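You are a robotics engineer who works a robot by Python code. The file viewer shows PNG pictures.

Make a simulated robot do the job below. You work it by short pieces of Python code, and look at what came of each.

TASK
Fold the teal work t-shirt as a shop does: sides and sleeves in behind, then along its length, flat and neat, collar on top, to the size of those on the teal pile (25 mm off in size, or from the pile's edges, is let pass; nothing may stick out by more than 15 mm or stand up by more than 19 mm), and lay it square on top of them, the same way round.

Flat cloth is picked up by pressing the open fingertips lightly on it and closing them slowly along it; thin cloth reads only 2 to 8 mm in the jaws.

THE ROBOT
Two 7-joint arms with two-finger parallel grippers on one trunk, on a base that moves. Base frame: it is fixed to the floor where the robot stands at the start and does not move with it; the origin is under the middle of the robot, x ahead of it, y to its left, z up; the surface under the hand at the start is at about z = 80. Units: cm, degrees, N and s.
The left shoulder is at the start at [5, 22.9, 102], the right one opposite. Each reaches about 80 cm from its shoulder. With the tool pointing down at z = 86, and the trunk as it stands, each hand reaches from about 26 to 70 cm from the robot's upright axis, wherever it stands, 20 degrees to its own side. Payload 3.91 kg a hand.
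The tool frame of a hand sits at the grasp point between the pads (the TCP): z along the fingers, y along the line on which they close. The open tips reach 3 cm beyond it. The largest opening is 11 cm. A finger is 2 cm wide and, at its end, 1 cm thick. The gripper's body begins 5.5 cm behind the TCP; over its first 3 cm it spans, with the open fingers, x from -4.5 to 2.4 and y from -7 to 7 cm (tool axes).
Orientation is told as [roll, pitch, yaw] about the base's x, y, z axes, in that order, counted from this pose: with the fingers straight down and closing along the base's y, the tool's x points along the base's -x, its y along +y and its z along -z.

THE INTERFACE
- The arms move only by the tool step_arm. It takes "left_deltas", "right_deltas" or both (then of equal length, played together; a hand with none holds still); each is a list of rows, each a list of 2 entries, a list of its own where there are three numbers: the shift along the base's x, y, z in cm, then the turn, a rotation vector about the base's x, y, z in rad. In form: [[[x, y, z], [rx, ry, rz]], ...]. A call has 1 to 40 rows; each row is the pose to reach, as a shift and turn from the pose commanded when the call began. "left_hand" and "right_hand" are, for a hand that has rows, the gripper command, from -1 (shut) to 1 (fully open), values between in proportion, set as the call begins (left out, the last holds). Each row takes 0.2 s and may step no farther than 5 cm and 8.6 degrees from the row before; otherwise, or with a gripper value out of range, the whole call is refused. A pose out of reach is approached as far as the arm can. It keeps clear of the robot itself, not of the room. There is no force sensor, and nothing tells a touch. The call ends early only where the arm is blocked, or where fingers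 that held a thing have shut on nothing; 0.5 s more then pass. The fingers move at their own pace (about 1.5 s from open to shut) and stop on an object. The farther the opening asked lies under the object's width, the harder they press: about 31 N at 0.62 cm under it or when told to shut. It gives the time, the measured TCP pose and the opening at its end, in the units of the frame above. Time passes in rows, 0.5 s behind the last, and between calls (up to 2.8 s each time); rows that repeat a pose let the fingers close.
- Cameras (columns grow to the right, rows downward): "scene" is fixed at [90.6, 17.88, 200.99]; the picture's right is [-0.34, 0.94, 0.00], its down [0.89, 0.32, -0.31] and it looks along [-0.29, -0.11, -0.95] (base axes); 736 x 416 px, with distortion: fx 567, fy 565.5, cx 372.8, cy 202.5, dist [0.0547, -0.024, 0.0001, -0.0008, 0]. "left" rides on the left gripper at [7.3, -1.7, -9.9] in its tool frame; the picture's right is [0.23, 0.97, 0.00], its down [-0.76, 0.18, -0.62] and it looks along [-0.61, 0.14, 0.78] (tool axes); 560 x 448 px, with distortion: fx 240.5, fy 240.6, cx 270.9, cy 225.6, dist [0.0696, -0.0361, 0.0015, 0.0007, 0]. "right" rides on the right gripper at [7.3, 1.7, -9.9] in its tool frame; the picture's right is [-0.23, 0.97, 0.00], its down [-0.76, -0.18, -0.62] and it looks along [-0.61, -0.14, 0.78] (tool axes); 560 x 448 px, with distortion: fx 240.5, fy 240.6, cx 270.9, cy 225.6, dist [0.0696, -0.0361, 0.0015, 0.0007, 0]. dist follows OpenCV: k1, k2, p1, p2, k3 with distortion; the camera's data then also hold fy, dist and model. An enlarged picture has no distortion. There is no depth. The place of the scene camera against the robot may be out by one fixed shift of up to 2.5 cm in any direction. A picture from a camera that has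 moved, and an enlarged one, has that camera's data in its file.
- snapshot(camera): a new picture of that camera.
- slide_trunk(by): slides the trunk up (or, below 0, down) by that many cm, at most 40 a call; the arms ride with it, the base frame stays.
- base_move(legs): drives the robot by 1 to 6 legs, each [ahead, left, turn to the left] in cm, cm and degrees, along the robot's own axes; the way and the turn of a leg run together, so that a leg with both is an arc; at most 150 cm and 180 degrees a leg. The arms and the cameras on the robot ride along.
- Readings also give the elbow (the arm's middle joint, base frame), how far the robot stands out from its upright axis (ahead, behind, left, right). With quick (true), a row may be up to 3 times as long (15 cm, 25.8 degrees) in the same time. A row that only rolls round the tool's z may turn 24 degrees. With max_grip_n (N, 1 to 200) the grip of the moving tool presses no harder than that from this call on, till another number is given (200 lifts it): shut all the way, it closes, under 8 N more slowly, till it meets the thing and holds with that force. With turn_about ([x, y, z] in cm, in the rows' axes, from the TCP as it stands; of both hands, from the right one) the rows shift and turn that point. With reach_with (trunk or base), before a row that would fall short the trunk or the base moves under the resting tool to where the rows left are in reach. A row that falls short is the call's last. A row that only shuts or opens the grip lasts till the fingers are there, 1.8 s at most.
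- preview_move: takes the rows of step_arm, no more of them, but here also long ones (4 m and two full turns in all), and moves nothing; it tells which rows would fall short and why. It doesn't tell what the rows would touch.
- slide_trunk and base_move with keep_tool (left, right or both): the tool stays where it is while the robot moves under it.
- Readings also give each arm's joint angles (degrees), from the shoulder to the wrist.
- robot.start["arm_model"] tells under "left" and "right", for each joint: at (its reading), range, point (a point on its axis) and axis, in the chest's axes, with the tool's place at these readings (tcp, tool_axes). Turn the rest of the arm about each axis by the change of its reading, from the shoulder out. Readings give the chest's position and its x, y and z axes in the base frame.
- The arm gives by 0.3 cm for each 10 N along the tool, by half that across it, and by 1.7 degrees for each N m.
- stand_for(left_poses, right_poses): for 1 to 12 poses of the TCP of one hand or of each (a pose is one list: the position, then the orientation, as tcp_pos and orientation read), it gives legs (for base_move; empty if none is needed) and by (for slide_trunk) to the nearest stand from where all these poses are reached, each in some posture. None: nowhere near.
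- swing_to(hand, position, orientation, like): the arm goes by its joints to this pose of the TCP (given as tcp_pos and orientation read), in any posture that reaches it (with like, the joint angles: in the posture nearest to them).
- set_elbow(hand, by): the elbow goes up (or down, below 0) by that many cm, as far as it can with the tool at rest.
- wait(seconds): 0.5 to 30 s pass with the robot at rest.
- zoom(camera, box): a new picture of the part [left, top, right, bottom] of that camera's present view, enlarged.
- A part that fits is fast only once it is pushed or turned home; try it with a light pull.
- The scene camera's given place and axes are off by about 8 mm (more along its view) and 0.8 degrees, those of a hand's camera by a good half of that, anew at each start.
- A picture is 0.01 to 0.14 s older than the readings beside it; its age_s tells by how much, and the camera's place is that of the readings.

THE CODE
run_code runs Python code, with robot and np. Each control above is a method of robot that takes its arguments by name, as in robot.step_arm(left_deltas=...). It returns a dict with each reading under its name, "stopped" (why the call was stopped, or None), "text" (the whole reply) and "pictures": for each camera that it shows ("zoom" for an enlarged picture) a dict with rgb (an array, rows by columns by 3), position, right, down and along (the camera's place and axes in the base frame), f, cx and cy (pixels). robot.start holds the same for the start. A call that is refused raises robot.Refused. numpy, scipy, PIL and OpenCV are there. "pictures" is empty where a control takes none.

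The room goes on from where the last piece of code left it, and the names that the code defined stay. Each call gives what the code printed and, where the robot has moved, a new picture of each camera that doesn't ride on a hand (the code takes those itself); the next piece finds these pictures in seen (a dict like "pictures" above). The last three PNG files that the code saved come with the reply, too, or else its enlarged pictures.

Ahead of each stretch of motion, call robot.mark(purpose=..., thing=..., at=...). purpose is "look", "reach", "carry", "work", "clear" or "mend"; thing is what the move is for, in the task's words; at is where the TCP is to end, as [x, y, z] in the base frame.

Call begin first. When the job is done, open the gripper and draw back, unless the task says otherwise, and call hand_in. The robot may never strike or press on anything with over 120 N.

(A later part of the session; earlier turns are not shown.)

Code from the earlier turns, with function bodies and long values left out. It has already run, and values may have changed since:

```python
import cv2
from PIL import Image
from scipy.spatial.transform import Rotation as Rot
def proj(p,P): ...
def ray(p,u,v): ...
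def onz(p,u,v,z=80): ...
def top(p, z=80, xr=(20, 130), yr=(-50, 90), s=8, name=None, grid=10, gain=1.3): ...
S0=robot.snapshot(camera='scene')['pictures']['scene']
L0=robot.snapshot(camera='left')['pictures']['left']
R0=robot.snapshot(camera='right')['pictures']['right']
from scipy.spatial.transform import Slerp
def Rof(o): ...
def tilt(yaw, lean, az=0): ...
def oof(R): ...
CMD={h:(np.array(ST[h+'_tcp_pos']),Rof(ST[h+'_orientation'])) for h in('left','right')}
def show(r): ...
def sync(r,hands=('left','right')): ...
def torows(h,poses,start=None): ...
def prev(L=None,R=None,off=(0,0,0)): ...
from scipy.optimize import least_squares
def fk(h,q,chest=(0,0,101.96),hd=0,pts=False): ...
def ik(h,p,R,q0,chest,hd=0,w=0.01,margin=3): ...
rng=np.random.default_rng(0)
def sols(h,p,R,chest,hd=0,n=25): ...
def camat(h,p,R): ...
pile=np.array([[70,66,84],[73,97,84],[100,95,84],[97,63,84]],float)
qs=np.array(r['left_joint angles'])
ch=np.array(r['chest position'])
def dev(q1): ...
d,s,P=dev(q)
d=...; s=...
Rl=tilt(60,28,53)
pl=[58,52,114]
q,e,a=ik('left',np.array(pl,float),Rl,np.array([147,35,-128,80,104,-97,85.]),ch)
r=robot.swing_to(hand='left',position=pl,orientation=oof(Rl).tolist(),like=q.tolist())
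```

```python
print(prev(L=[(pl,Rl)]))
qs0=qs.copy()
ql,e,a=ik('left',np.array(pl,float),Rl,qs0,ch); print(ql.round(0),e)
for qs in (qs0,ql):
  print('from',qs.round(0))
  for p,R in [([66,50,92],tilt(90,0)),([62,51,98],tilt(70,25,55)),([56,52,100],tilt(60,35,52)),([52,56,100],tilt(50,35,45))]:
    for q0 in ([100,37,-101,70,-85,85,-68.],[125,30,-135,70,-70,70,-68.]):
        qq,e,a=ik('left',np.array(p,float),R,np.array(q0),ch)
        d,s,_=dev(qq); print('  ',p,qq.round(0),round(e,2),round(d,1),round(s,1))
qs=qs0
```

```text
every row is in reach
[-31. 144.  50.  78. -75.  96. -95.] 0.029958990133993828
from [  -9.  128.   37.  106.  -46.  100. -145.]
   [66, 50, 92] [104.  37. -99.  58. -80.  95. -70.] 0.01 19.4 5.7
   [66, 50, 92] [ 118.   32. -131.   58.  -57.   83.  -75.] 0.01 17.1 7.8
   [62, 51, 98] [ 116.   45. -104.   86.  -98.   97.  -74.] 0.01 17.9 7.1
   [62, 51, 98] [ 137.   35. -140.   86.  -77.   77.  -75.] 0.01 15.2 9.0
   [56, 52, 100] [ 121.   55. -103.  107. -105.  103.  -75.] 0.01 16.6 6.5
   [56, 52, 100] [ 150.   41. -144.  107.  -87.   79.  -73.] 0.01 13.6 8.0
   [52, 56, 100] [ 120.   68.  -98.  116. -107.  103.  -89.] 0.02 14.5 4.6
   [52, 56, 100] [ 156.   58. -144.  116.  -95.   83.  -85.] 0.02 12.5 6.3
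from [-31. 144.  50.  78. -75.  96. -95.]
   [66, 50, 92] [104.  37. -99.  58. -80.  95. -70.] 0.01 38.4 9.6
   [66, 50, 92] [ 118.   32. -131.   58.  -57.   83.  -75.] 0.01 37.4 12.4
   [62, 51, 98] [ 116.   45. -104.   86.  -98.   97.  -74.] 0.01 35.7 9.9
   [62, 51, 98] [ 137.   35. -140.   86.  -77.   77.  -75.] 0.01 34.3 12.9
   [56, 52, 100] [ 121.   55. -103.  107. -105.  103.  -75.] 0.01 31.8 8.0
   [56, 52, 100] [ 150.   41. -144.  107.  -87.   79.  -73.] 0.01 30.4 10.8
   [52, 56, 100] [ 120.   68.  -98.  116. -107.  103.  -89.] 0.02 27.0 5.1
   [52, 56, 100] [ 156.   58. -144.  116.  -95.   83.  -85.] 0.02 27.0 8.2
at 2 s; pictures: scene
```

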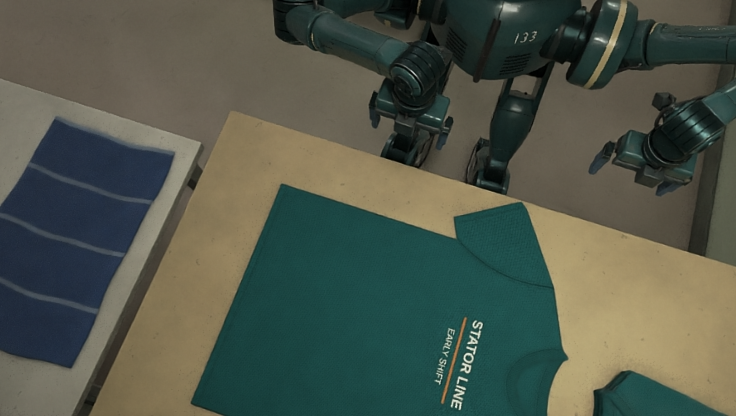

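```python
g=cv2.GaussianBlur(L0['rgb'],(5,5),0)
maskL=np.zeros(g.shape[:2],np.uint8)
cv2.fillPoly(maskL,[np.array([(0,295),(35,245),(75,230),(125,175),(165,150),(187,155),(187,190),(150,255),(380,288),(352,220),(368,194),(386,197),(420,232),(465,303),(485,310),(560,385),(560,448),(0,448)])],1)
res=[]
for i in range(500):
    p=rng.uniform([46,48,96],[66,62,114]); yw=rng.uniform(30,90); ln=rng.uniform(0,35); az=rng.uniform(30,70)
    R=tilt(yw,ln,az); c=camat('left',p,R); uv=proj(c,pile)
    if np.isnan(uv).any() or uv.min()<10 or uv[:,0].max()>550 or uv[:,1].max()>400: continue
    m=np.zeros_like(maskL); cv2.fillPoly(m,[uv.astype(np.int32)],1)
    if (m&maskL).sum()>0: continue
    qq,e,a=ik('left',p,R,np.array([rng.uniform(90,130),45,rng.uniform(-120,-70),85,-90,95,-80.]),ch,margin=5)
    if e>0.1: continue
    d,s,_=dev(qq); res.append((max(d/20,s/5),d,s,p.round(1),round(yw),round(ln),round(az),qq.round(0),c['position'].round(0)))
res.sort(key=lambda x:x[0])
for x in res[:15]: print(np.round(x[:3],2),*x[3:])
```

```text
[ 1.58 15.06  7.89] [ 51.   53.7 108.6] 31 18 35 [ 131.   60.  -97.   98.  -83.  110. -114.] [ 43.  47. 116.]
[ 1.74 17.17  8.69] [ 57.4  49.1 113.6] 37 17 31 [ 130.   43.  -96.   76.  -83.  110. -113.] [ 50.  42. 121.]
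[ 1.95 17.93  9.75] [ 59.   49.5 110.2] 41 20 31 [ 120.   45.  -86.   81.  -92.  110. -107.] [ 52.  42. 117.]
[ 2.22 18.15 11.1 ] [ 61.3  53.1 110.2] 67 33 36 [ 128.   48. -101.   85.  -99.   98.  -83.] [ 56.  43. 116.]
[ 2.34 19.31 11.7 ] [ 64.1  55.9 109.8] 70 31 34 [ 120.   47.  -93.   75. -103.   98.  -88.] [ 59.  46. 116.]
[ 2.37 18.91 11.87] [ 65.   57.6 107. ] 47 34 40 [ 121.   49. -100.   77. -105.   93. -109.] [ 58.  48. 111.]
[ 2.54 20.9  12.72] [ 64.7  50.7 111.9] 74 29 44 [ 121.   36.  -93.   66. -101.  106.  -83.] [ 61.  40. 118.]
[ 2.55 18.86 12.74] [ 63.3  52.9 109.1] 83 35 40 [ 126.   45. -103.   82. -101.   96.  -67.] [ 60.  42. 115.]
at 2 s; pictures: none, as the robot has not moved
```

```python
ch0=ch.copy(); ch=ch0+[0,0,12]
res=[]
for i in range(900):
    p=rng.uniform([46,48,104],[62,62,116]); yw=rng.uniform(30,80); ln=rng.uniform(10,35); az=rng.uniform(20,70)
    R=tilt(yw,ln,az); c=camat('left',p,R); uv=proj(c,pile)
    if np.isnan(uv).any() or uv.min()<10 or uv[:,0].max()>550 or uv[:,1].max()>400: continue
    m=np.zeros_like(maskL); cv2.fillPoly(m,[uv.astype(np.int32)],1)
    if (m&maskL).sum()>0: continue
    qq,e,a=ik('left',p,R,np.array([rng.uniform(90,130),45,rng.uniform(-120,-70),85,-90,95,-80.]),ch,margin=5)
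    if e>0.1: continue
    d,s,_=dev(qq); res.append((max(d/20,s/5),d,s,p.round(1),round(yw),round(ln),round(az),qq.round(0),c['position'].round(0)))
res.sort(key=lambda x:x[0])
for x in res[:15]: print(np.round(x[:3],2),*x[3:])
```

```text
[ 0.58 11.59  2.85] [ 49.9  61.2 114.7] 55 34 22 [ 118.   82.  -87.  115. -102.   96.  -96.] [ 43.  52. 120.]
[ 0.61 12.16  2.81] [ 46.1  54.6 113.5] 47 34 21 [ 132.   81. -100.  129.  -97.   97.  -89.] [ 38.  46. 118.]
[ 0.68 13.54  2.69] [ 46.8  49.4 111.7] 33 20 36 [121.  67. -93. 121. -87. 105. -96.] [ 39.  42. 119.]
[ 0.68 13.54  2.3 ] [ 47.3  50.4 111.1] 34 34 21 [ 117.   75.  -90.  131. -100.   96.  -93.] [ 38.  43. 116.]
[ 0.68 12.12  3.4 ] [ 49.1  58.  115.1] 48 35 31 [ 109.   77.  -76.  119. -104.  104.  -97.] [ 42.  49. 120.]
[ 0.71 12.25  3.54] [ 50.4  59.6 115.9] 31 33 22 [ 117.   79.  -85.  114. -100.   98. -118.] [ 41.  53. 120.]
[ 0.72 13.19  3.58] [ 52.2  59.2 113.9] 53 30 23 [123.  76. -96. 110. -99.  95. -95.] [ 45.  51. 120.]
[ 0.75 13.47  3.73] [ 49.5  53.7 115.8] 65 32 20 [111.  73. -76. 119. -98. 103. -74.] [ 44.  45. 122.]
[ 0.75 15.02  2.14] [ 54.5  52.7 106.9] 31 23 31 [ 108.   65.  -92.  110. -101.   95. -106.] [ 46.  46. 113.]
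[ 0.76 15.11  3.7 ] [ 53.9  51.7 108.4] 31 20 55 [ 120.   58. -106.  105.  -93.   99. -106.] [ 47.  44. 115.]
[ 0.76 15.14  3.31] [ 60.4  61.  108.2] 71 33 27 [ 111.   68.  -98.   98. -109.   82.  -79.] [ 55.  51. 114.]
[ 0.78 12.77  3.91] [ 47.6  54.3 115.6] 60 33 27 [120.  75. -86. 123. -98. 104. -78.] [ 41.  45. 121.]
[ 0.79 15.85  3.51] [ 60.3  59.3 107.7] 59 34 35 [ 106.   65.  -93.  100. -114.   87.  -88.] [ 54.  50. 112.]
[ 0.8  15.93  3.39] [ 56.8  50.  106.6] 37 22 43 [ 115.   55. -104.  103.  -97.   93.  -98.] [ 50.  42. 113.]
[ 0.8  14.15  3.99] [ 53.1  56.4 113. ] 48 30 26 [ 125.   71. -101.  112.  -99.   93.  -95.] [ 46.  48. 118.]
at 2 s; pictures: none, as the robot has not moved
```

```python
robot.mark(purpose='reach',thing='teal work t-shirt',at=[54,55,113])
r=robot.slide_trunk(by=12); sync(r); show(r)
ch=np.array(r['chest position']); qs=np.array(r['left_joint angles'])
pl=[54,55.5,113]; Rl=tilt(52,30,28)
q,e,a=ik('left',np.array(pl,float),Rl,np.array([115,68,-92,110,-100,97,-92.]),ch); print(q.round(0),e,dev(q)[:2])
r=robot.swing_to(hand='left',position=pl,orientation=oof(Rl).tolist(),like=q.tolist()); sync(r); show(r)
L1=robot.snapshot(camera='left')['pictures']['left']
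Image.fromarray(L1['rgb']).resize((1120,896),Image.LANCZOS).save('a.png')
top(L1,z=83,xr=(50,125),yr=(35,115),s=10,name='b.png')
```

```text
t 4.5 stopped None base [6.84, 18.24, -0.1] chest [7.11, 18.25, 114.04] out [45.0, 30.0, 54.0, 40.0]
  left [41.47, 48.96, 120.84] [-0.2, 0.4, -0.2] w 10.99 elb [16.89, 64.91, 133.38] q [-9.0, 127.6, 37.2, 105.9, -46.4, 100.0, -144.5] cmd [ 41.47  48.96 120.84]
  right [47.71, 10.12, 124.31] [-0.1, -0.2, 0.3] w 10.99 elb [36.91, -14.49, 129.92] q [121.7, 21.9, -78.5, 82.7, -61.4, 114.9, -110.2] cmd [ 47.71  10.12 124.31]
[ 116.   69.  -91.  110. -101.   97.  -90.] 0.00034877362101258134 (np.float64(14.638502825356293), np.float64(4.010749839395757))
t 9.2 stopped None base [6.83, 18.24, -0.1] chest [7.07, 18.24, 113.93] out [54.0, 30.0, 57.0, 40.0]
  left [53.94, 55.56, 113.02] [-13.0, -27.1, 55.3] w 10.99 elb [23.92, 69.29, 119.69] q [116.5, 69.0, -91.8, 110.1, -101.3, 97.1, -90.4] cmd [ 53.94  55.56 113.02]
  right [47.67, 10.13, 124.4] [-0.1, -0.2, 0.3] w 10.99 elb [36.8, -14.39, 129.91] q [122.1, 21.8, -78.9, 82.4, -61.1, 114.8, -110.4] cmd [ 47.67  10.13 124.4 ]
at 9 s; pictures: scene, a.png, b.png
```

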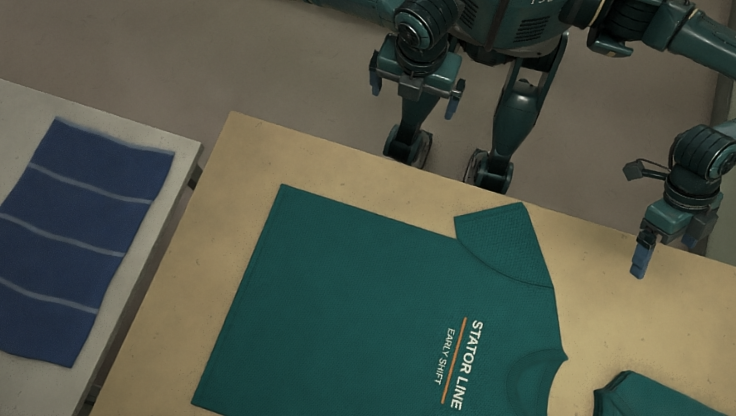

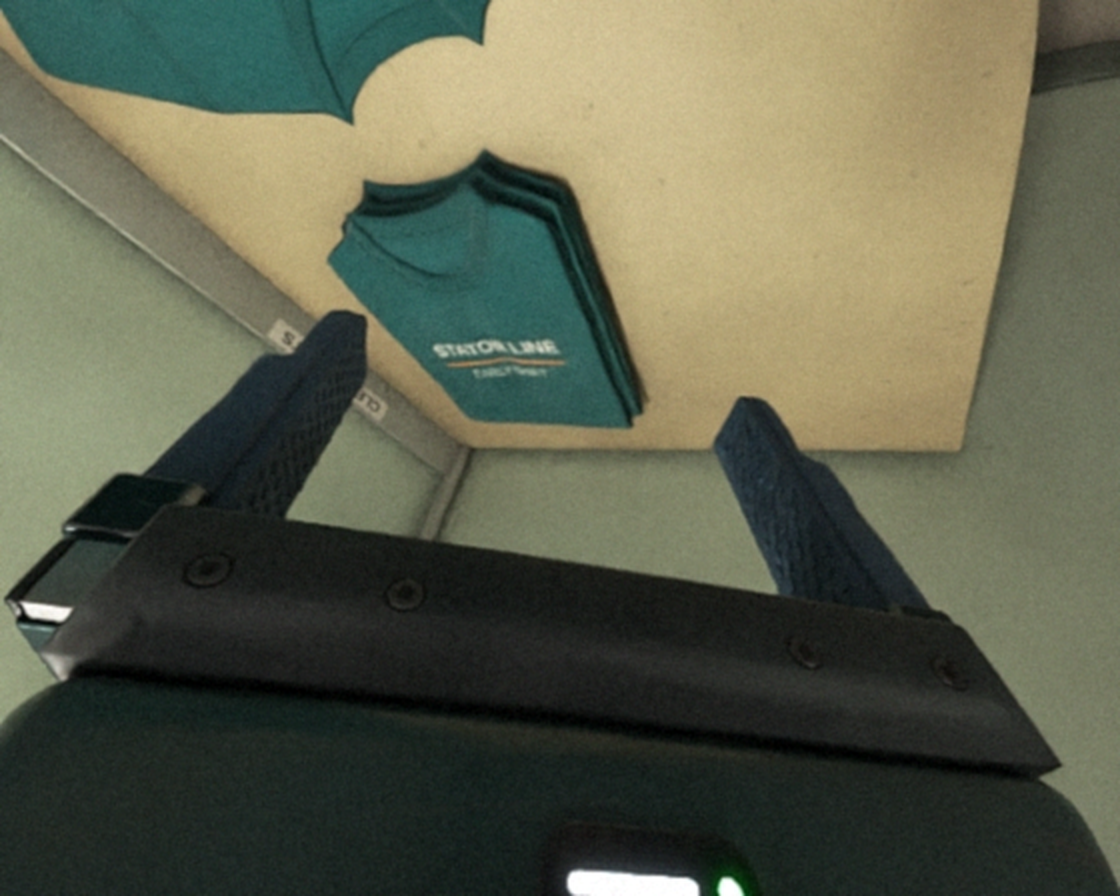

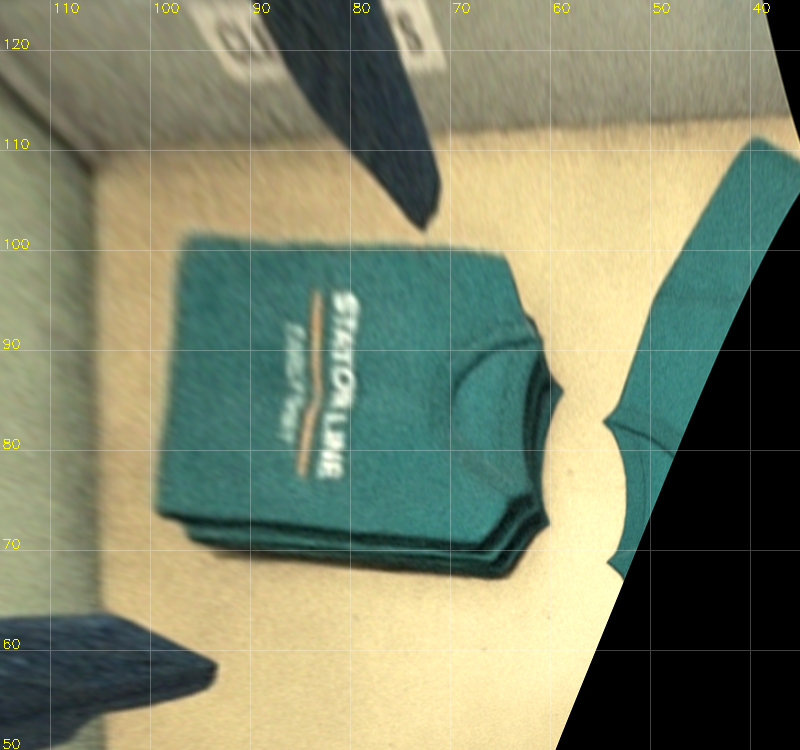

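```python
def zm(cam,box,name=None,gain=1.4,up=2):
    p=robot.zoom(camera=cam,box=box)['pictures']['zoom']
    if name:
        im=Image.fromarray(np.clip(p['rgb']*gain,0,255).astype(np.uint8)); im.resize((int(im.width*up),int(im.height*up)),Image.LANCZOS).save(name)
    return p
Z1=zm('left',[140,50,360,226],'a.png')
Z2=zm('left',[150,0,310,128],'b.png')
ZS=zm('scene',[540,330,692,416],'c.png')
print({k:v for k,v in Z1.items() if k!='rgb'},Z1['rgb'].shape,ZS['rgb'].shape)
R1=robot.snapshot(camera='right')['pictures']['right']
S1=robot.snapshot(camera='scene')['pictures']['scene']
```

```text
{'position': array([ 47.19,  46.76, 118.64]), 'right': array([-0.838 ,  0.4566, -0.2988]), 'down': array([-0.0193,  0.5225,  0.8524]), 'along': array([ 0.5453,  0.7201, -0.4291]), 'f': 620.5, 'cx': 332.3, 'cy': 443.5, 'age_s': 0.046} (445, 560, 3) (416, 736, 3)
at 9 s; pictures: a.png, b.png, c.png
```

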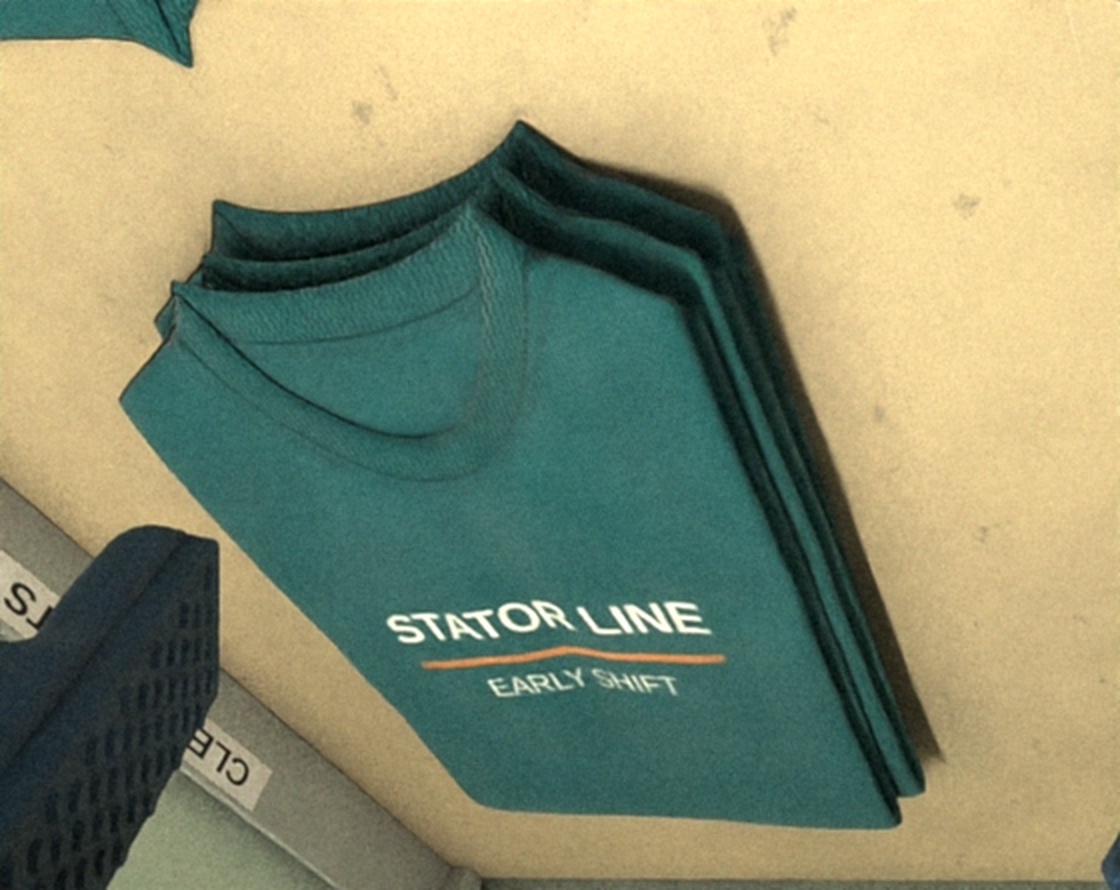

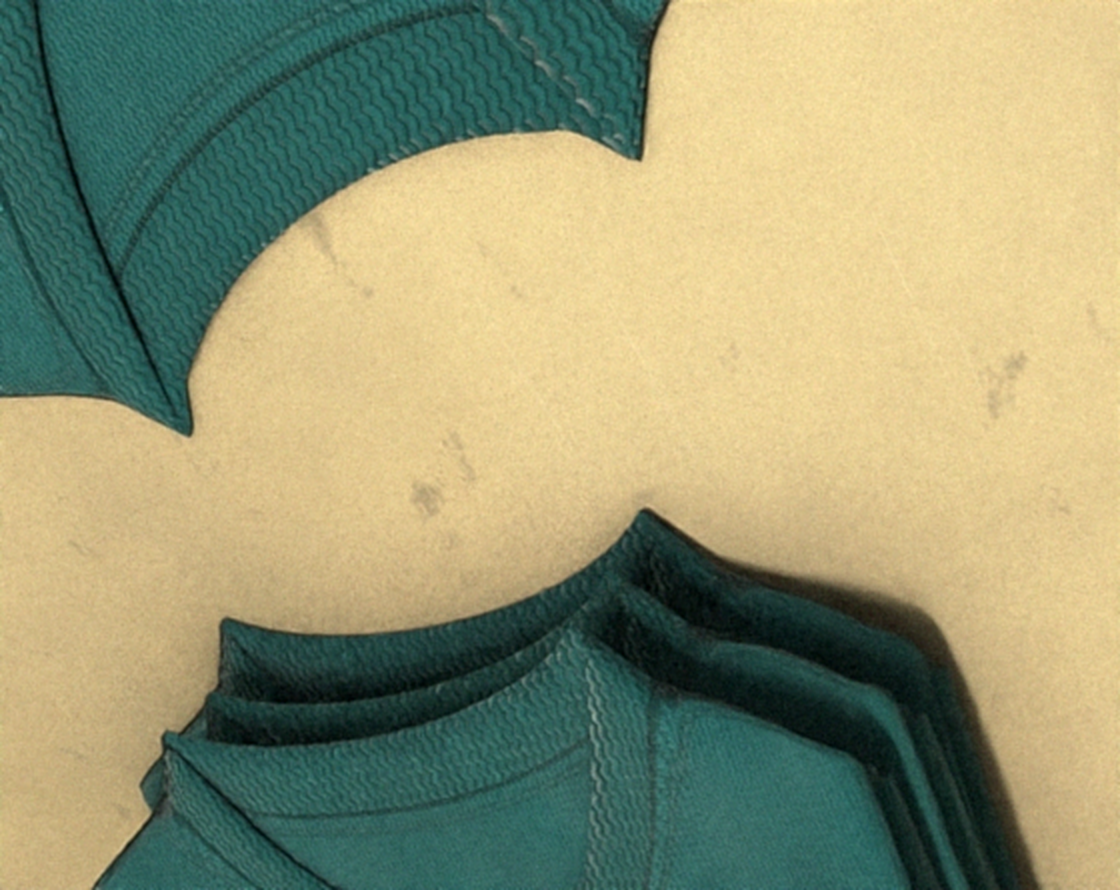

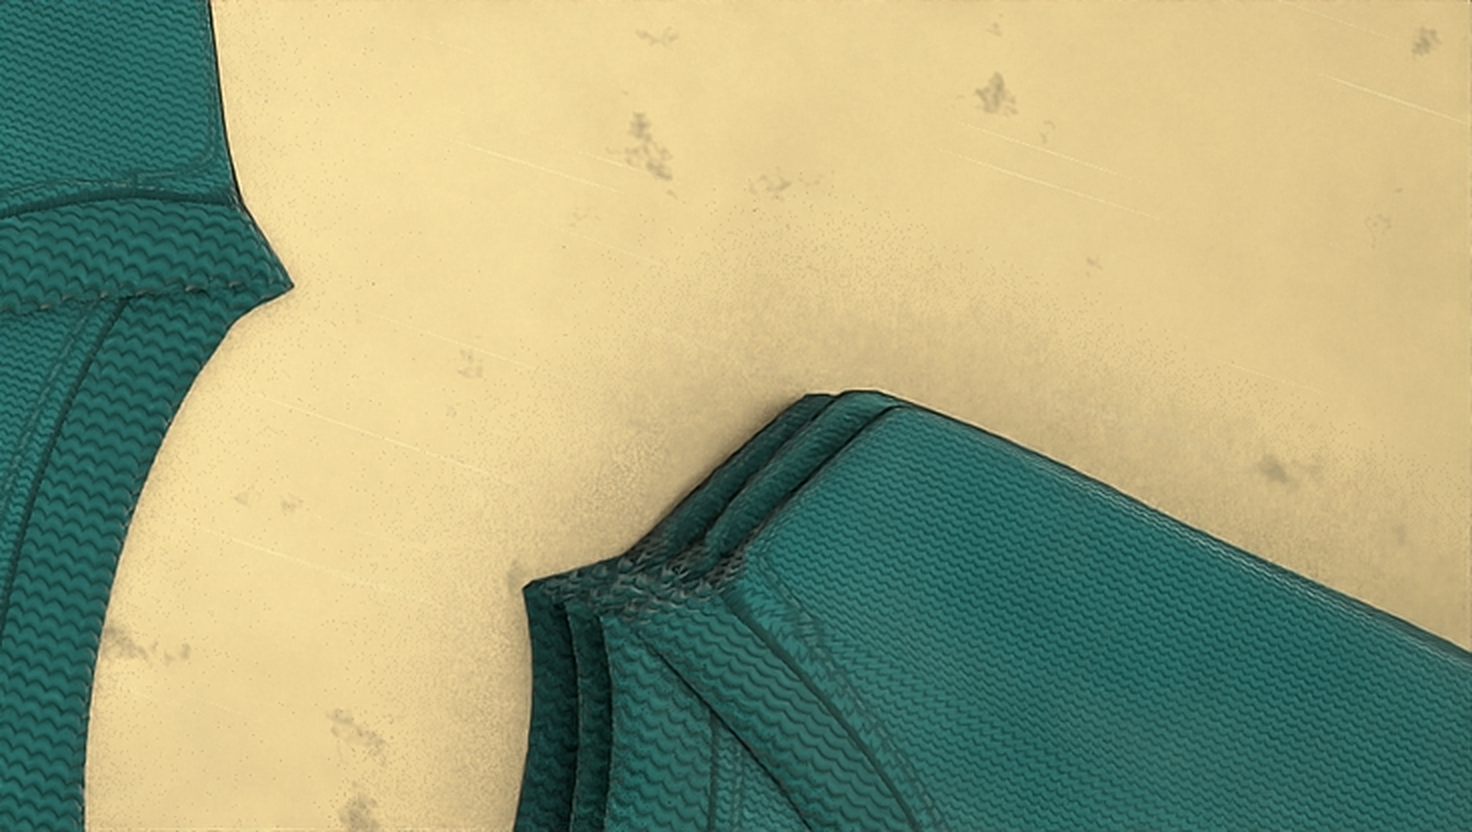

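```python
ZS2=zm('scene',[400,180,612,300],'a.png')
ZS3=zm('scene',[200,95,412,215],'b.png')
Image.fromarray(R1['rgb']).resize((1120,896),Image.LANCZOS).save('c.png')
```

```text
at 9 s; pictures: a.png, b.png, c.png
```

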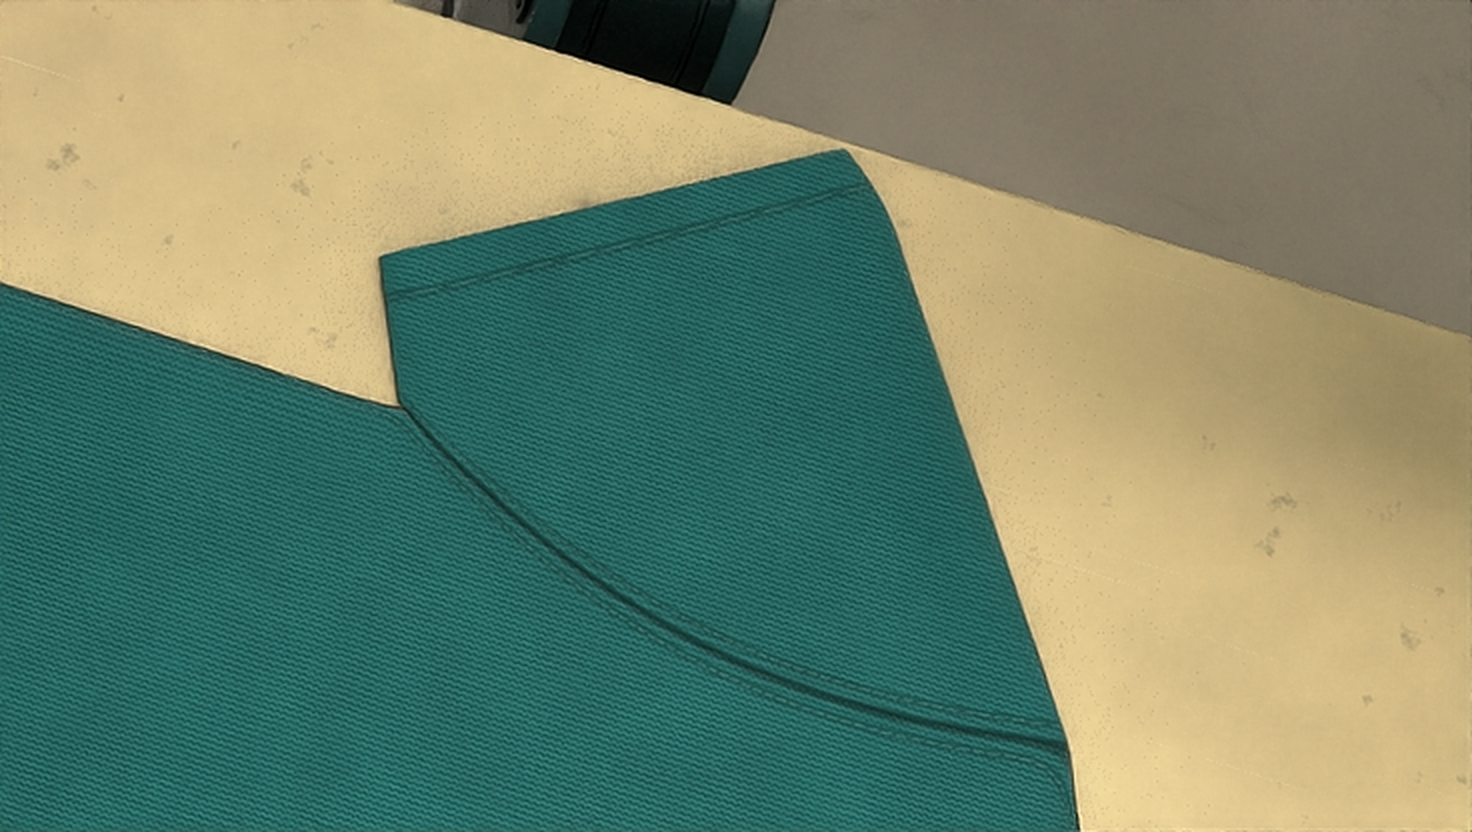

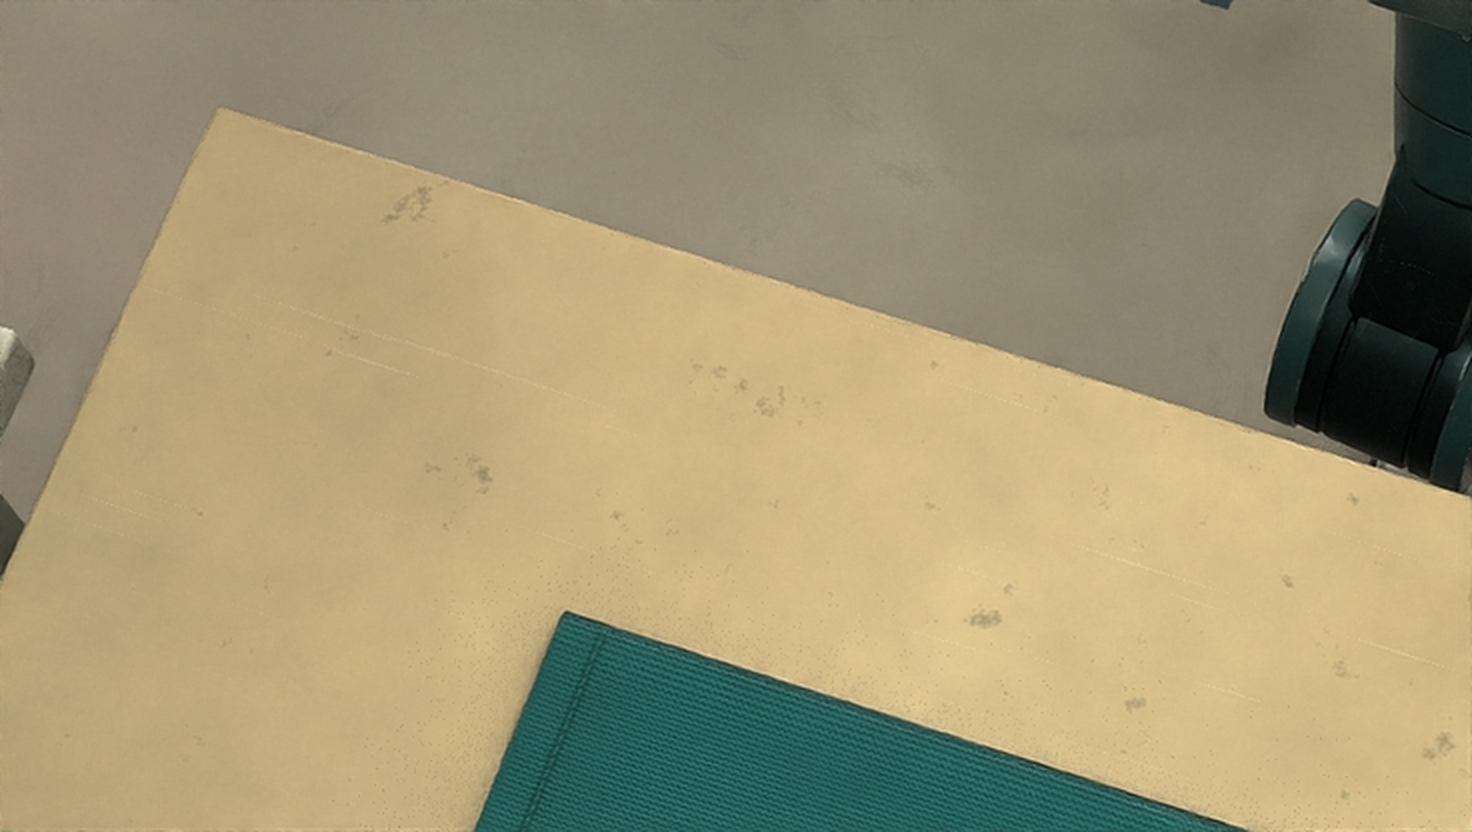

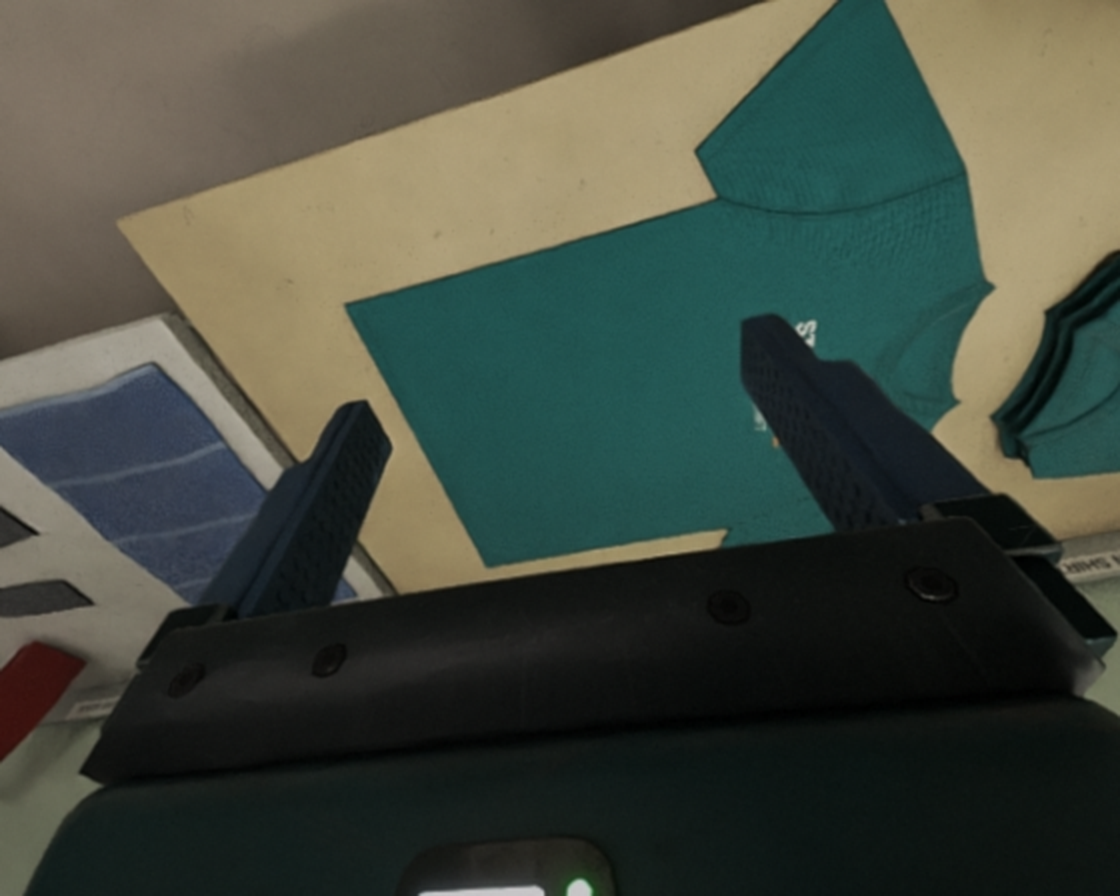

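```python
def d2(u,v,k=2): return ((u+.5)/k-.5,(v+.5)/k-.5)
VIEW={'S0':(S0,'scene','S'),'ZS':(ZS,'scene','S'),'ZS2':(ZS2,'scene','S'),'ZS3':(ZS3,'scene','S'),
      'L0':(L0,'left','L0'),'L1':(L1,'left','L1'),'Z1':(Z1,'left','L1'),'Z2':(Z2,'left','L1'),'R0':(R0,'right','R0'),'R1':(R1,'right','R1')}
OBS={ # name:(height over table or None, {view:pixel in 2x picture})
'neckN':(.25,{'ZS':(293,287),'Z2':(641,160),'L0':(664,567),'R1':(995,288)}),
'neckF':(.25,{'Z2':(190,436),'Z1':(191,67),'R1':(960,403)}),
'A':(0,{'ZS':(997,97),'Z1':(966,205)}),
'B':(0,{'ZS':(640,125),'Z2':(1015,362),'Z1':(787,17)}),
'C':(0,{'ZS':(355,812),'Z2':(427,498),'Z1':(362,112)}),
'E':(0,{'ZS':(1273,468),'Z1':(880,413)}),
'F':(0,{'ZS':(120,642),'Z2':(318,228)}),
'hemN':(.2,{'ZS3':(566,611),'R0':(509,378),'R1':(345,304)}),
'hemF':(.2,{'S0':(383,807),'R1':(486,567)}),
'pit':(.2,{'ZS2':(400,406),'L0':(444,414),'R0':(986,264),'R1':(717,198)}),
'slv1':(.2,{'ZS2':(379,257),'L0':(428,371),'R0':(975,212),'R1':(696,152)}),
'slv2':(.2,{'ZS2':(846,149),'L0':(598,311)}),
'sh':(.2,{'ZS2':(1069,750),'L0':(655,483),'R1':(966,174)}),
'tc':(0,{'ZS3':(219,107),'R0':(264,291),'R1':(117,223)}),
'pN':(None,{'ZS':(603,615),'Z2':(574,625),'Z1':(470,201)}),
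'pSN':(None,{'ZS':(897,408),'Z2':(868,768),'Z1':(680,305)}),
'pbN':(None,{'ZS':(525,586),'Z2':(644,510),'Z1':(520,121),'R1':(1046,312)}),
'pbF':(None,{'Z2':(225,619),'Z1':(217,201),'R1':(991,417)}),
'pSF':(None,{'Z1':(120,400),'R1':(1033,478)}),
}
def corr(p,e,ev=None):
    c=dict(p); B=np.array([p['right'],p['down'],p['along']]).T
    c['position']=p['position']+B@e[:3]; Bn=B@Rot.from_rotvec(np.radians(e[3:])).as_matrix()
    if ev is not None:
        c['position']=c['position']+ev[:3]; Bn=Rot.from_rotvec(np.radians(ev[3:])).as_matrix()@Bn
    c['right'],c['down'],c['along']=Bn.T; return c
def BA():
    names=list(OBS); groups=sorted({v[2] for v in VIEW.values()}-{'S'})
    x0=[0.]*18+[0.]*6*len(groups)+[80.]
    for n in names:
        v,uv=next(iter(OBS[n][1].items())); x0+=list(onz(VIEW[v][0],*d2(*uv),80 if OBS[n][0] is not None else 83))
    def un(x):
        E={'scene':x[:6],'left':x[6:12],'right':x[12:18]}; G={g:x[18+6*i:24+6*i] for i,g in enumerate(groups)}
        k=18+6*len(groups); return E,G,x[k],dict(zip(names,x[k+1:].reshape(-1,3)))
    def f(x):
        E,G,zt,P=un(x); o=[E['scene']/[1.5,1.5,1.8,.6,.6,.6],E['left']/[.3,.3,.4,.35,.35,.35],E['right']/[.3,.3,.4,.35,.35,.35]]
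        o+=[g/[.2,.2,.2,.15,.15,.15] for g in G.values()]
        C={k:corr(v[0],E[v[1]],G.get(v[2])) for k,v in VIEW.items()}
        for n in names:
            h,ob=OBS[n]
            if h is not None: o.append([(P[n][2]-zt-h)/.08])
            for v,uv in ob.items(): o.append((proj(C[v],P[n])-d2(*uv))/(1.5 if 'Z' in v else .7)/(1 if h is not None else 2))
        return np.concatenate(o)
    s=least_squares(f,np.array(x0),loss='soft_l1'); cov=np.linalg.inv(s.jac.T@s.jac); k=18+6*len(groups)
    print('cost',s.cost,'zt',s.x[k],'+-',cov[k,k]**.5); return un(s.x)
E,G,ZT,P=BA()
for k,v in E.items(): print(k,v.round(2))
for k,v in P.items(): print(k,v.round(2))
cz=corr(Z1,E['left'],G['L1'])
for z in (ZT+4,ZT+4.5,ZT+5):
    c=np.array([onz(cz,*d2(*uv),z) for uv in [(680,305),(897,826),(480,806),(120,400),(470,201),(175,283),(423,665),(725,659)]])
    print(round(z,1),c[:,:2].round(1).tolist(),'w',np.linalg.norm(c[0]-c[3]).round(1),np.linalg.norm(c[1]-c[2]).round(1),'neck',np.linalg.norm(c[4]-c[5]).round(1),'bar',np.linalg.norm(c[6]-c[7]).round(1))
cs=corr(S0,E['scene']); print('bar',onz(cs,465.6,317.5,ZT+.2),onz(cs,442.7,403.5,ZT+.2))
```

```text
cost 13.670691952669006 zt 80.36722570306948 +- 0.5104790344540374
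scene [ 1.18 -0.26 -0.22 -0.23  0.11 -0.57]
left [-0.11  0.03  0.05 -0.1   0.   -0.21]
right [-0.13 -0.17  0.01  0.08 -0.24  0.1 ]
neckN [70.64 55.01 80.57]
neckF [85.78 55.5  80.61]
A [61.5  68.32 80.36]
B [64.78 61.22 80.39]
C [80.43 58.93 80.4 ]
E [67.01 75.42 80.35]
F [78.88 53.37 80.37]
hemN [ 55.88 -15.02  80.57]
hemF [104.91 -13.37  80.56]
pit [54.4  25.91 80.56]
slv1 [49.96 23.9  80.57]
slv2 [41.18 36.95 80.56]
sh [57.72 48.64 80.6 ]
tc [ 43.15 -33.39  80.38]
pN [75.34 61.34 84.37]
pSN [69.36 66.   85.33]
pbN [74.82 61.11 80.49]
pbF [88.53 59.47 81.02]
pSF [95.59 63.2  85.93]
84.4 [[70.0, 66.6], [72.9, 97.7], [100.1, 95.2], [97.8, 63.9], [75.3, 61.3], [89.6, 60.3], [94.4, 82.2], [76.7, 83.8]] w 27.9 27.3 neck 14.3 bar 17.9
84.9 [[69.7, 66.3], [72.6, 97.0], [99.4, 94.5], [97.0, 63.7], [74.9, 61.1], [89.0, 60.1], [93.8, 81.7], [76.2, 83.3]] w 27.5 26.9 neck 14.1 bar 17.6
85.4 [[69.4, 66.1], [72.2, 96.2], [98.6, 93.8], [96.3, 63.4], [74.5, 60.9], [88.3, 59.9], [93.1, 81.2], [75.8, 82.8]] w 27.1 26.5 neck 13.9 bar 17.3
bar [70.06636283 32.89819975 80.5672257 ] [87.81310552 33.61646801 80.5672257 ]
at 9 s; pictures: none, as the robot has not moved
```

```python
from scipy.interpolate import PchipInterpolator, CubicSpline
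def dense(h,wps,n=400,spline=True):
    pts=[CMD[h]]+[(np.array(p,float),R) for p,R in wps]
    return pts
def plan(L=None,R=None,v=4.0,w=7.0,ease=True,spline=True,n=None):
    W={h:[CMD[h]]+[(np.array(p,float),Q) for p,Q in x] for h,x in(('left',L),('right',R)) if x}
    m=len(next(iter(W.values())))
    seg=np.array([max(max(np.linalg.norm(w_[i+1][0]-w_[i][0])/v,np.degrees((w_[i+1][1]*w_[i][1].inv()).magnitude())/w) for w_ in W.values()) for i in range(m-1)])
    s=np.r_[0,np.cumsum(np.maximum(seg,1e-3))]
    F={h:((PchipInterpolator(s,np.array([p for p,_ in w_])) if spline and m>2 else (lambda t,w_=w_:np.stack([np.interp(t,s,[p[k] for p,_ in w_]) for k in range(3)],-1))),Slerp(s,Rot.concatenate([q for _,q in w_]))) for h,w_ in W.items()}
    N=n or max(1,int(np.ceil(s[-1]))+(2 if ease else 0))
    while True:
        sp=np.ones(N)
        if ease and N>=5: sp[[0,-1]]=.35; sp[[1,-2]]=.75
        t=np.minimum(np.cumsum(sp)/sp.sum()*s[-1],s[-1])
        out={h:list(zip(f(t),g(t))) for h,(f,g) in F.items()}
        ok=True
        for h,o in out.items():
            a=[CMD[h]]+o
            for i in range(N):
                if np.linalg.norm(a[i+1][0]-a[i][0])>4.9 or np.degrees((a[i+1][1]*a[i][1].inv()).magnitude())>8.4: ok=False
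        if ok: return out
        N+=1
def gv(wd): return float(np.clip(2*wd/11-1,-1,1))
def go(pl,lw=None,rw=None,check=True,**kw):
    global r
    a={h+'_deltas':torows(h,o) for h,o in pl.items()}
    if check:
        t=robot.preview_move(**a)['text']
        if 'every row is in reach' not in t: print('NOT MOVED:',t); return None
    if lw is not None: a['left_hand']=gv(lw)
    if rw is not None: a['right_hand']=gv(rw)
    r=robot.step_arm(**a,**kw)
    for h,o in pl.items(): CMD[h]=(np.array(o[-1][0]),o[-1][1])
    if r['stopped']: print(r['text'])
    show(r); return r
def hold(hands=('left','right'),n=1): return {h:[CMD[h]]*n for h in hands}
def snap(c,name=None,gain=1.3):
    p=robot.snapshot(camera=c)['pictures'][c]
    if name: Image.fromarray(np.clip(p['rgb']*gain,0,255).astype(np.uint8)).resize((p['rgb'].shape[1]*2,p['rgb'].shape[0]*2),Image.LANCZOS).save(name)
    return p
YL,YR=tilt(91.8,0),tilt(-88.2,0)
robot.mark(purpose='reach',thing='teal work t-shirt',at=[64.7,49.2,83.5])
pl=plan(L=[([64.7,49.2,89],YL)],R=[([66.7,-12.6,89],YR)],v=4.5,w=8)
go(pl,lw=5,rw=5)
L2=snap('left','a.png'); R2=snap('right','b.png')
```

```text
t 12.5 stopped None base [6.83, 18.24, -0.1] chest [7.07, 18.25, 114.04] out [65.0, 30.0, 48.0, 46.0]
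  left [64.75, 49.15, 88.99] [-0.2, -0.2, 91.8] w 4.97 elb [37.01, 59.69, 112.89] q [88.0, 40.6, -98.6, 65.4, -87.5, 80.3, -63.2] cmd [64.7 49.2 89. ]
  right [66.65, -12.57, 89.04] [-0.2, 0.0, -88.3] w 4.97 elb [38.6, -20.71, 114.9] q [93.4, 34.3, -111.0, 56.5, -76.7, 76.0, -71.8] cmd [ 66.7 -12.6  89. ]
at 12 s; pictures: scene, a.png, b.png
```

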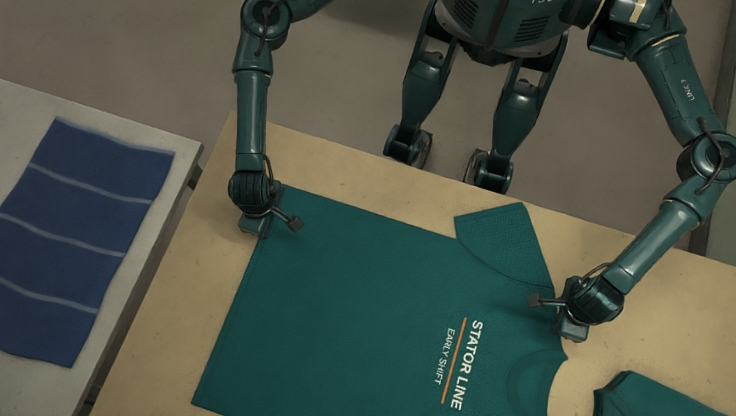

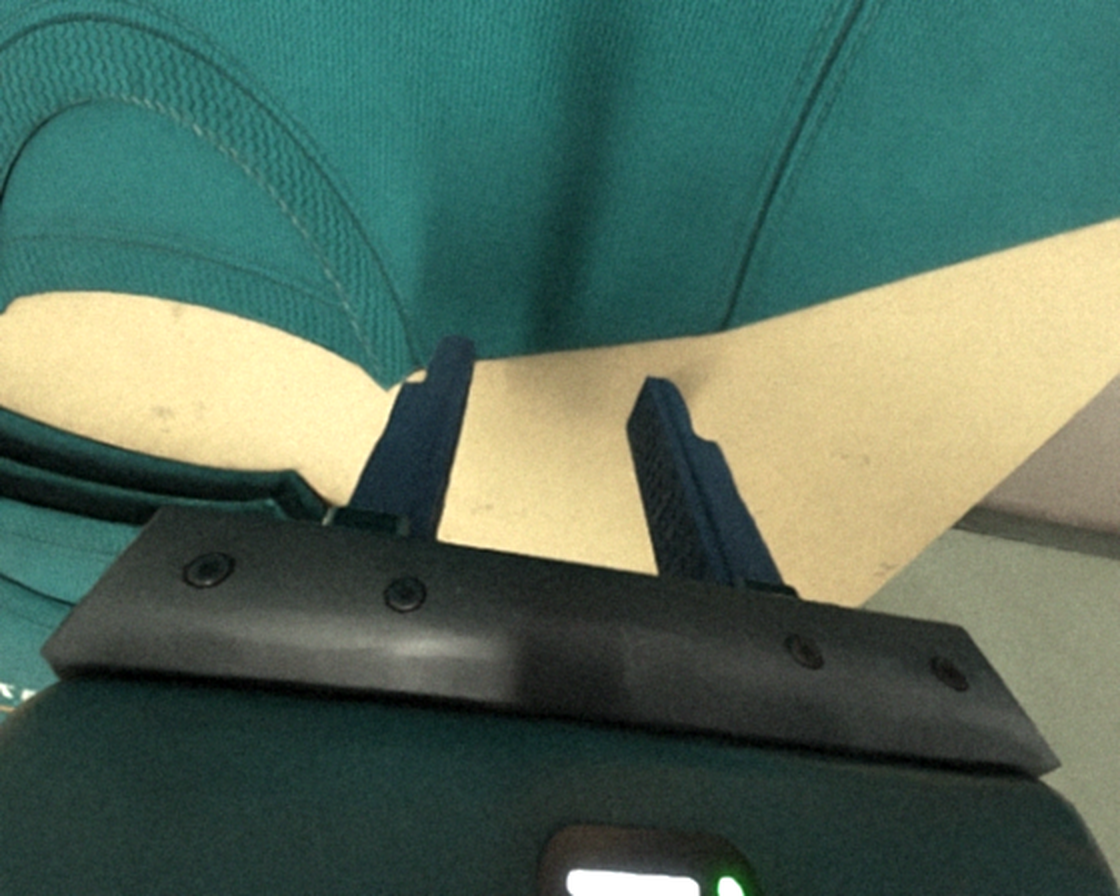

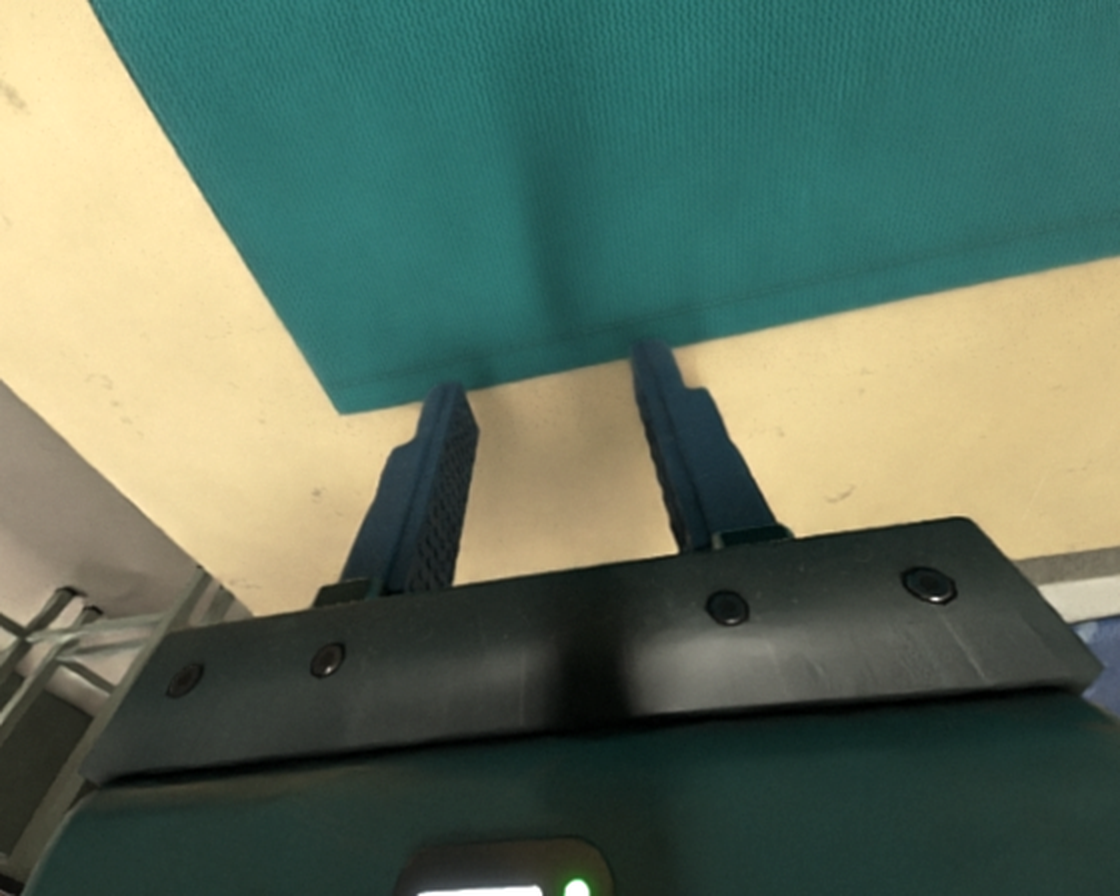

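```python
VIEW['L2']=(L2,'left','L2'); VIEW['R2']=(R2,'right','R2')
OBS['neckN'][1]['L2']=(387,392); OBS['sh'][1]['L2']=(727,330); OBS['C'][1]['L2']=(163,412); OBS['F'][1]['L2']=(178,312)
OBS['pbN'][1]['L2']=(295,470)
OBS['hemN'][1]['R2']=(341,414)
OBS['G']=(0,{'ZS3':(482,472),'R2':(318,492)})
OBS['H']=(0,{'ZS3':(985,619),'R2':(12,97)})
E,G,ZT,P=BA()
for k,v in E.items(): print(k,v.round(2))
for k,v in G.items(): print(k,v.round(2))
for k,v in P.items(): print(k,v.round(2))
def C(p,cam): return corr(p,E[cam])
a=top(C(L2,'left'),z=ZT+.2,xr=(52,82),yr=(38,62),s=20,grid=2,gain=1.1)
b=top(C(R2,'right'),z=ZT+.2,xr=(52,82),yr=(-24,0),s=20,grid=2,gain=1.1)
Image.fromarray(np.hstack([a,b])).save('a.png')
```

```text
cost 20.141034089067517 zt 80.31734933238754 +- 0.3058221684156982
scene [ 0.94 -0.34 -0.6  -0.32  0.05 -0.7 ]
left [-0.34  0.04  0.04 -0.13 -0.03 -0.16]
right [-0.39 -0.03  0.05 -0.09 -0.21 -0.  ]
L0 [ 0.01  0.03  0.01 -0.   -0.01  0.17]
L1 [ 0.03 -0.03 -0.02  0.01  0.01 -0.02]
L2 [ 0.09  0.05  0.01  0.02 -0.01 -0.09]
R0 [ 0.07 -0.02 -0.   -0.01 -0.03  0.  ]
R1 [-0.14 -0.02 -0.07 -0.    0.06  0.01]
R2 [-0.07 -0.03  0.06 -0.05  0.02 -0.03]
neckN [70.83 54.92 80.52]
neckF [85.96 55.42 80.56]
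A [61.61 68.25 80.32]
B [64.92 61.14 80.34]
C [80.62 58.87 80.33]
E [67.12 75.38 80.3 ]
F [79.03 53.35 80.33]
hemN [ 56.21 -15.41  80.51]
hemF [105.39 -13.62  80.51]
pit [54.59 25.67 80.51]
slv1 [50.14 23.64 80.51]
slv2 [41.31 36.72 80.51]
sh [57.83 48.38 80.56]
tc [ 43.46 -33.84  80.33]
pN [75.5  61.28 84.33]
pSN [69.49 65.93 85.32]
pbN [75.02 61.06 80.37]
pbF [88.74 59.41 80.95]
pSF [95.74 63.13 85.93]
G [ 52.62 -19.95  80.29]
H [51.5  -2.47 80.34]
at 12 s; pictures: a.png
```

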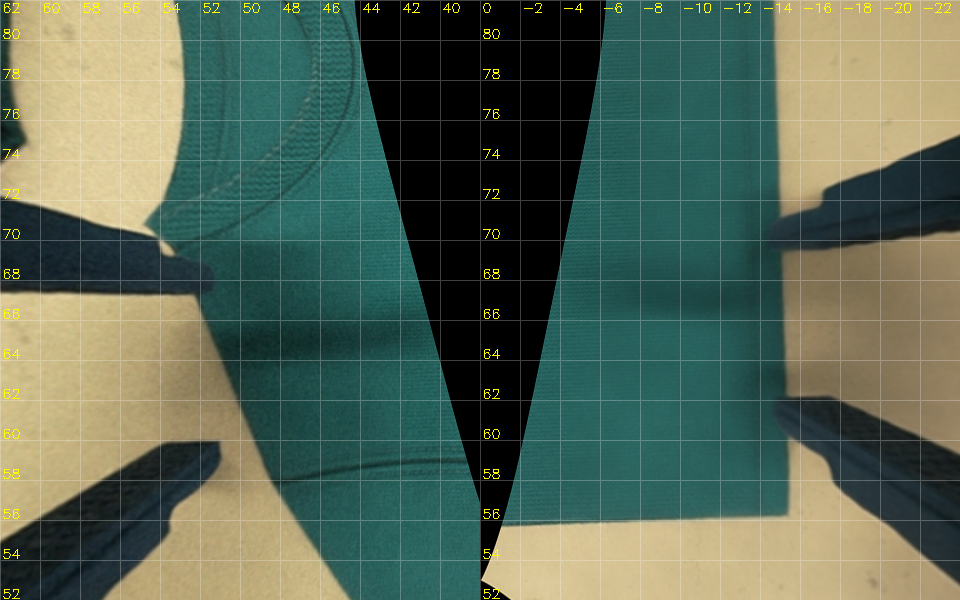

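```python
pl=plan(L=[([64.9,49.0,84.3],YL),([64.9,49.0,83.25],YL)],R=[([67.0,-13.2,84.3],YR),([67.0,-13.2,83.25],YR)],v=1.6)
go(pl)
L3=snap('left','a.png'); R3=snap('right','b.png')
```

```text
t 14.1 stopped None base [6.83, 18.24, -0.1] chest [7.03, 18.26, 114.05] out [66.0, 30.0, 47.0, 44.0]
  left [64.93, 49.01, 83.25] [-0.2, -0.3, 91.9] w 4.97 elb [37.59, 58.59, 110.21] q [82.0, 37.9, -99.3, 60.9, -89.0, 74.5, -64.6] cmd [64.9  49.   83.25]
  right [67.04, -13.2, 83.54] [0.1, 0.0, -88.3] w 4.93 elb [39.19, -19.59, 111.8] q [86.8, 31.9, -110.7, 50.4, -77.4, 71.0, -75.0] cmd [ 67.   -13.2   83.25]
at 14 s; pictures: scene, a.png, b.png
```

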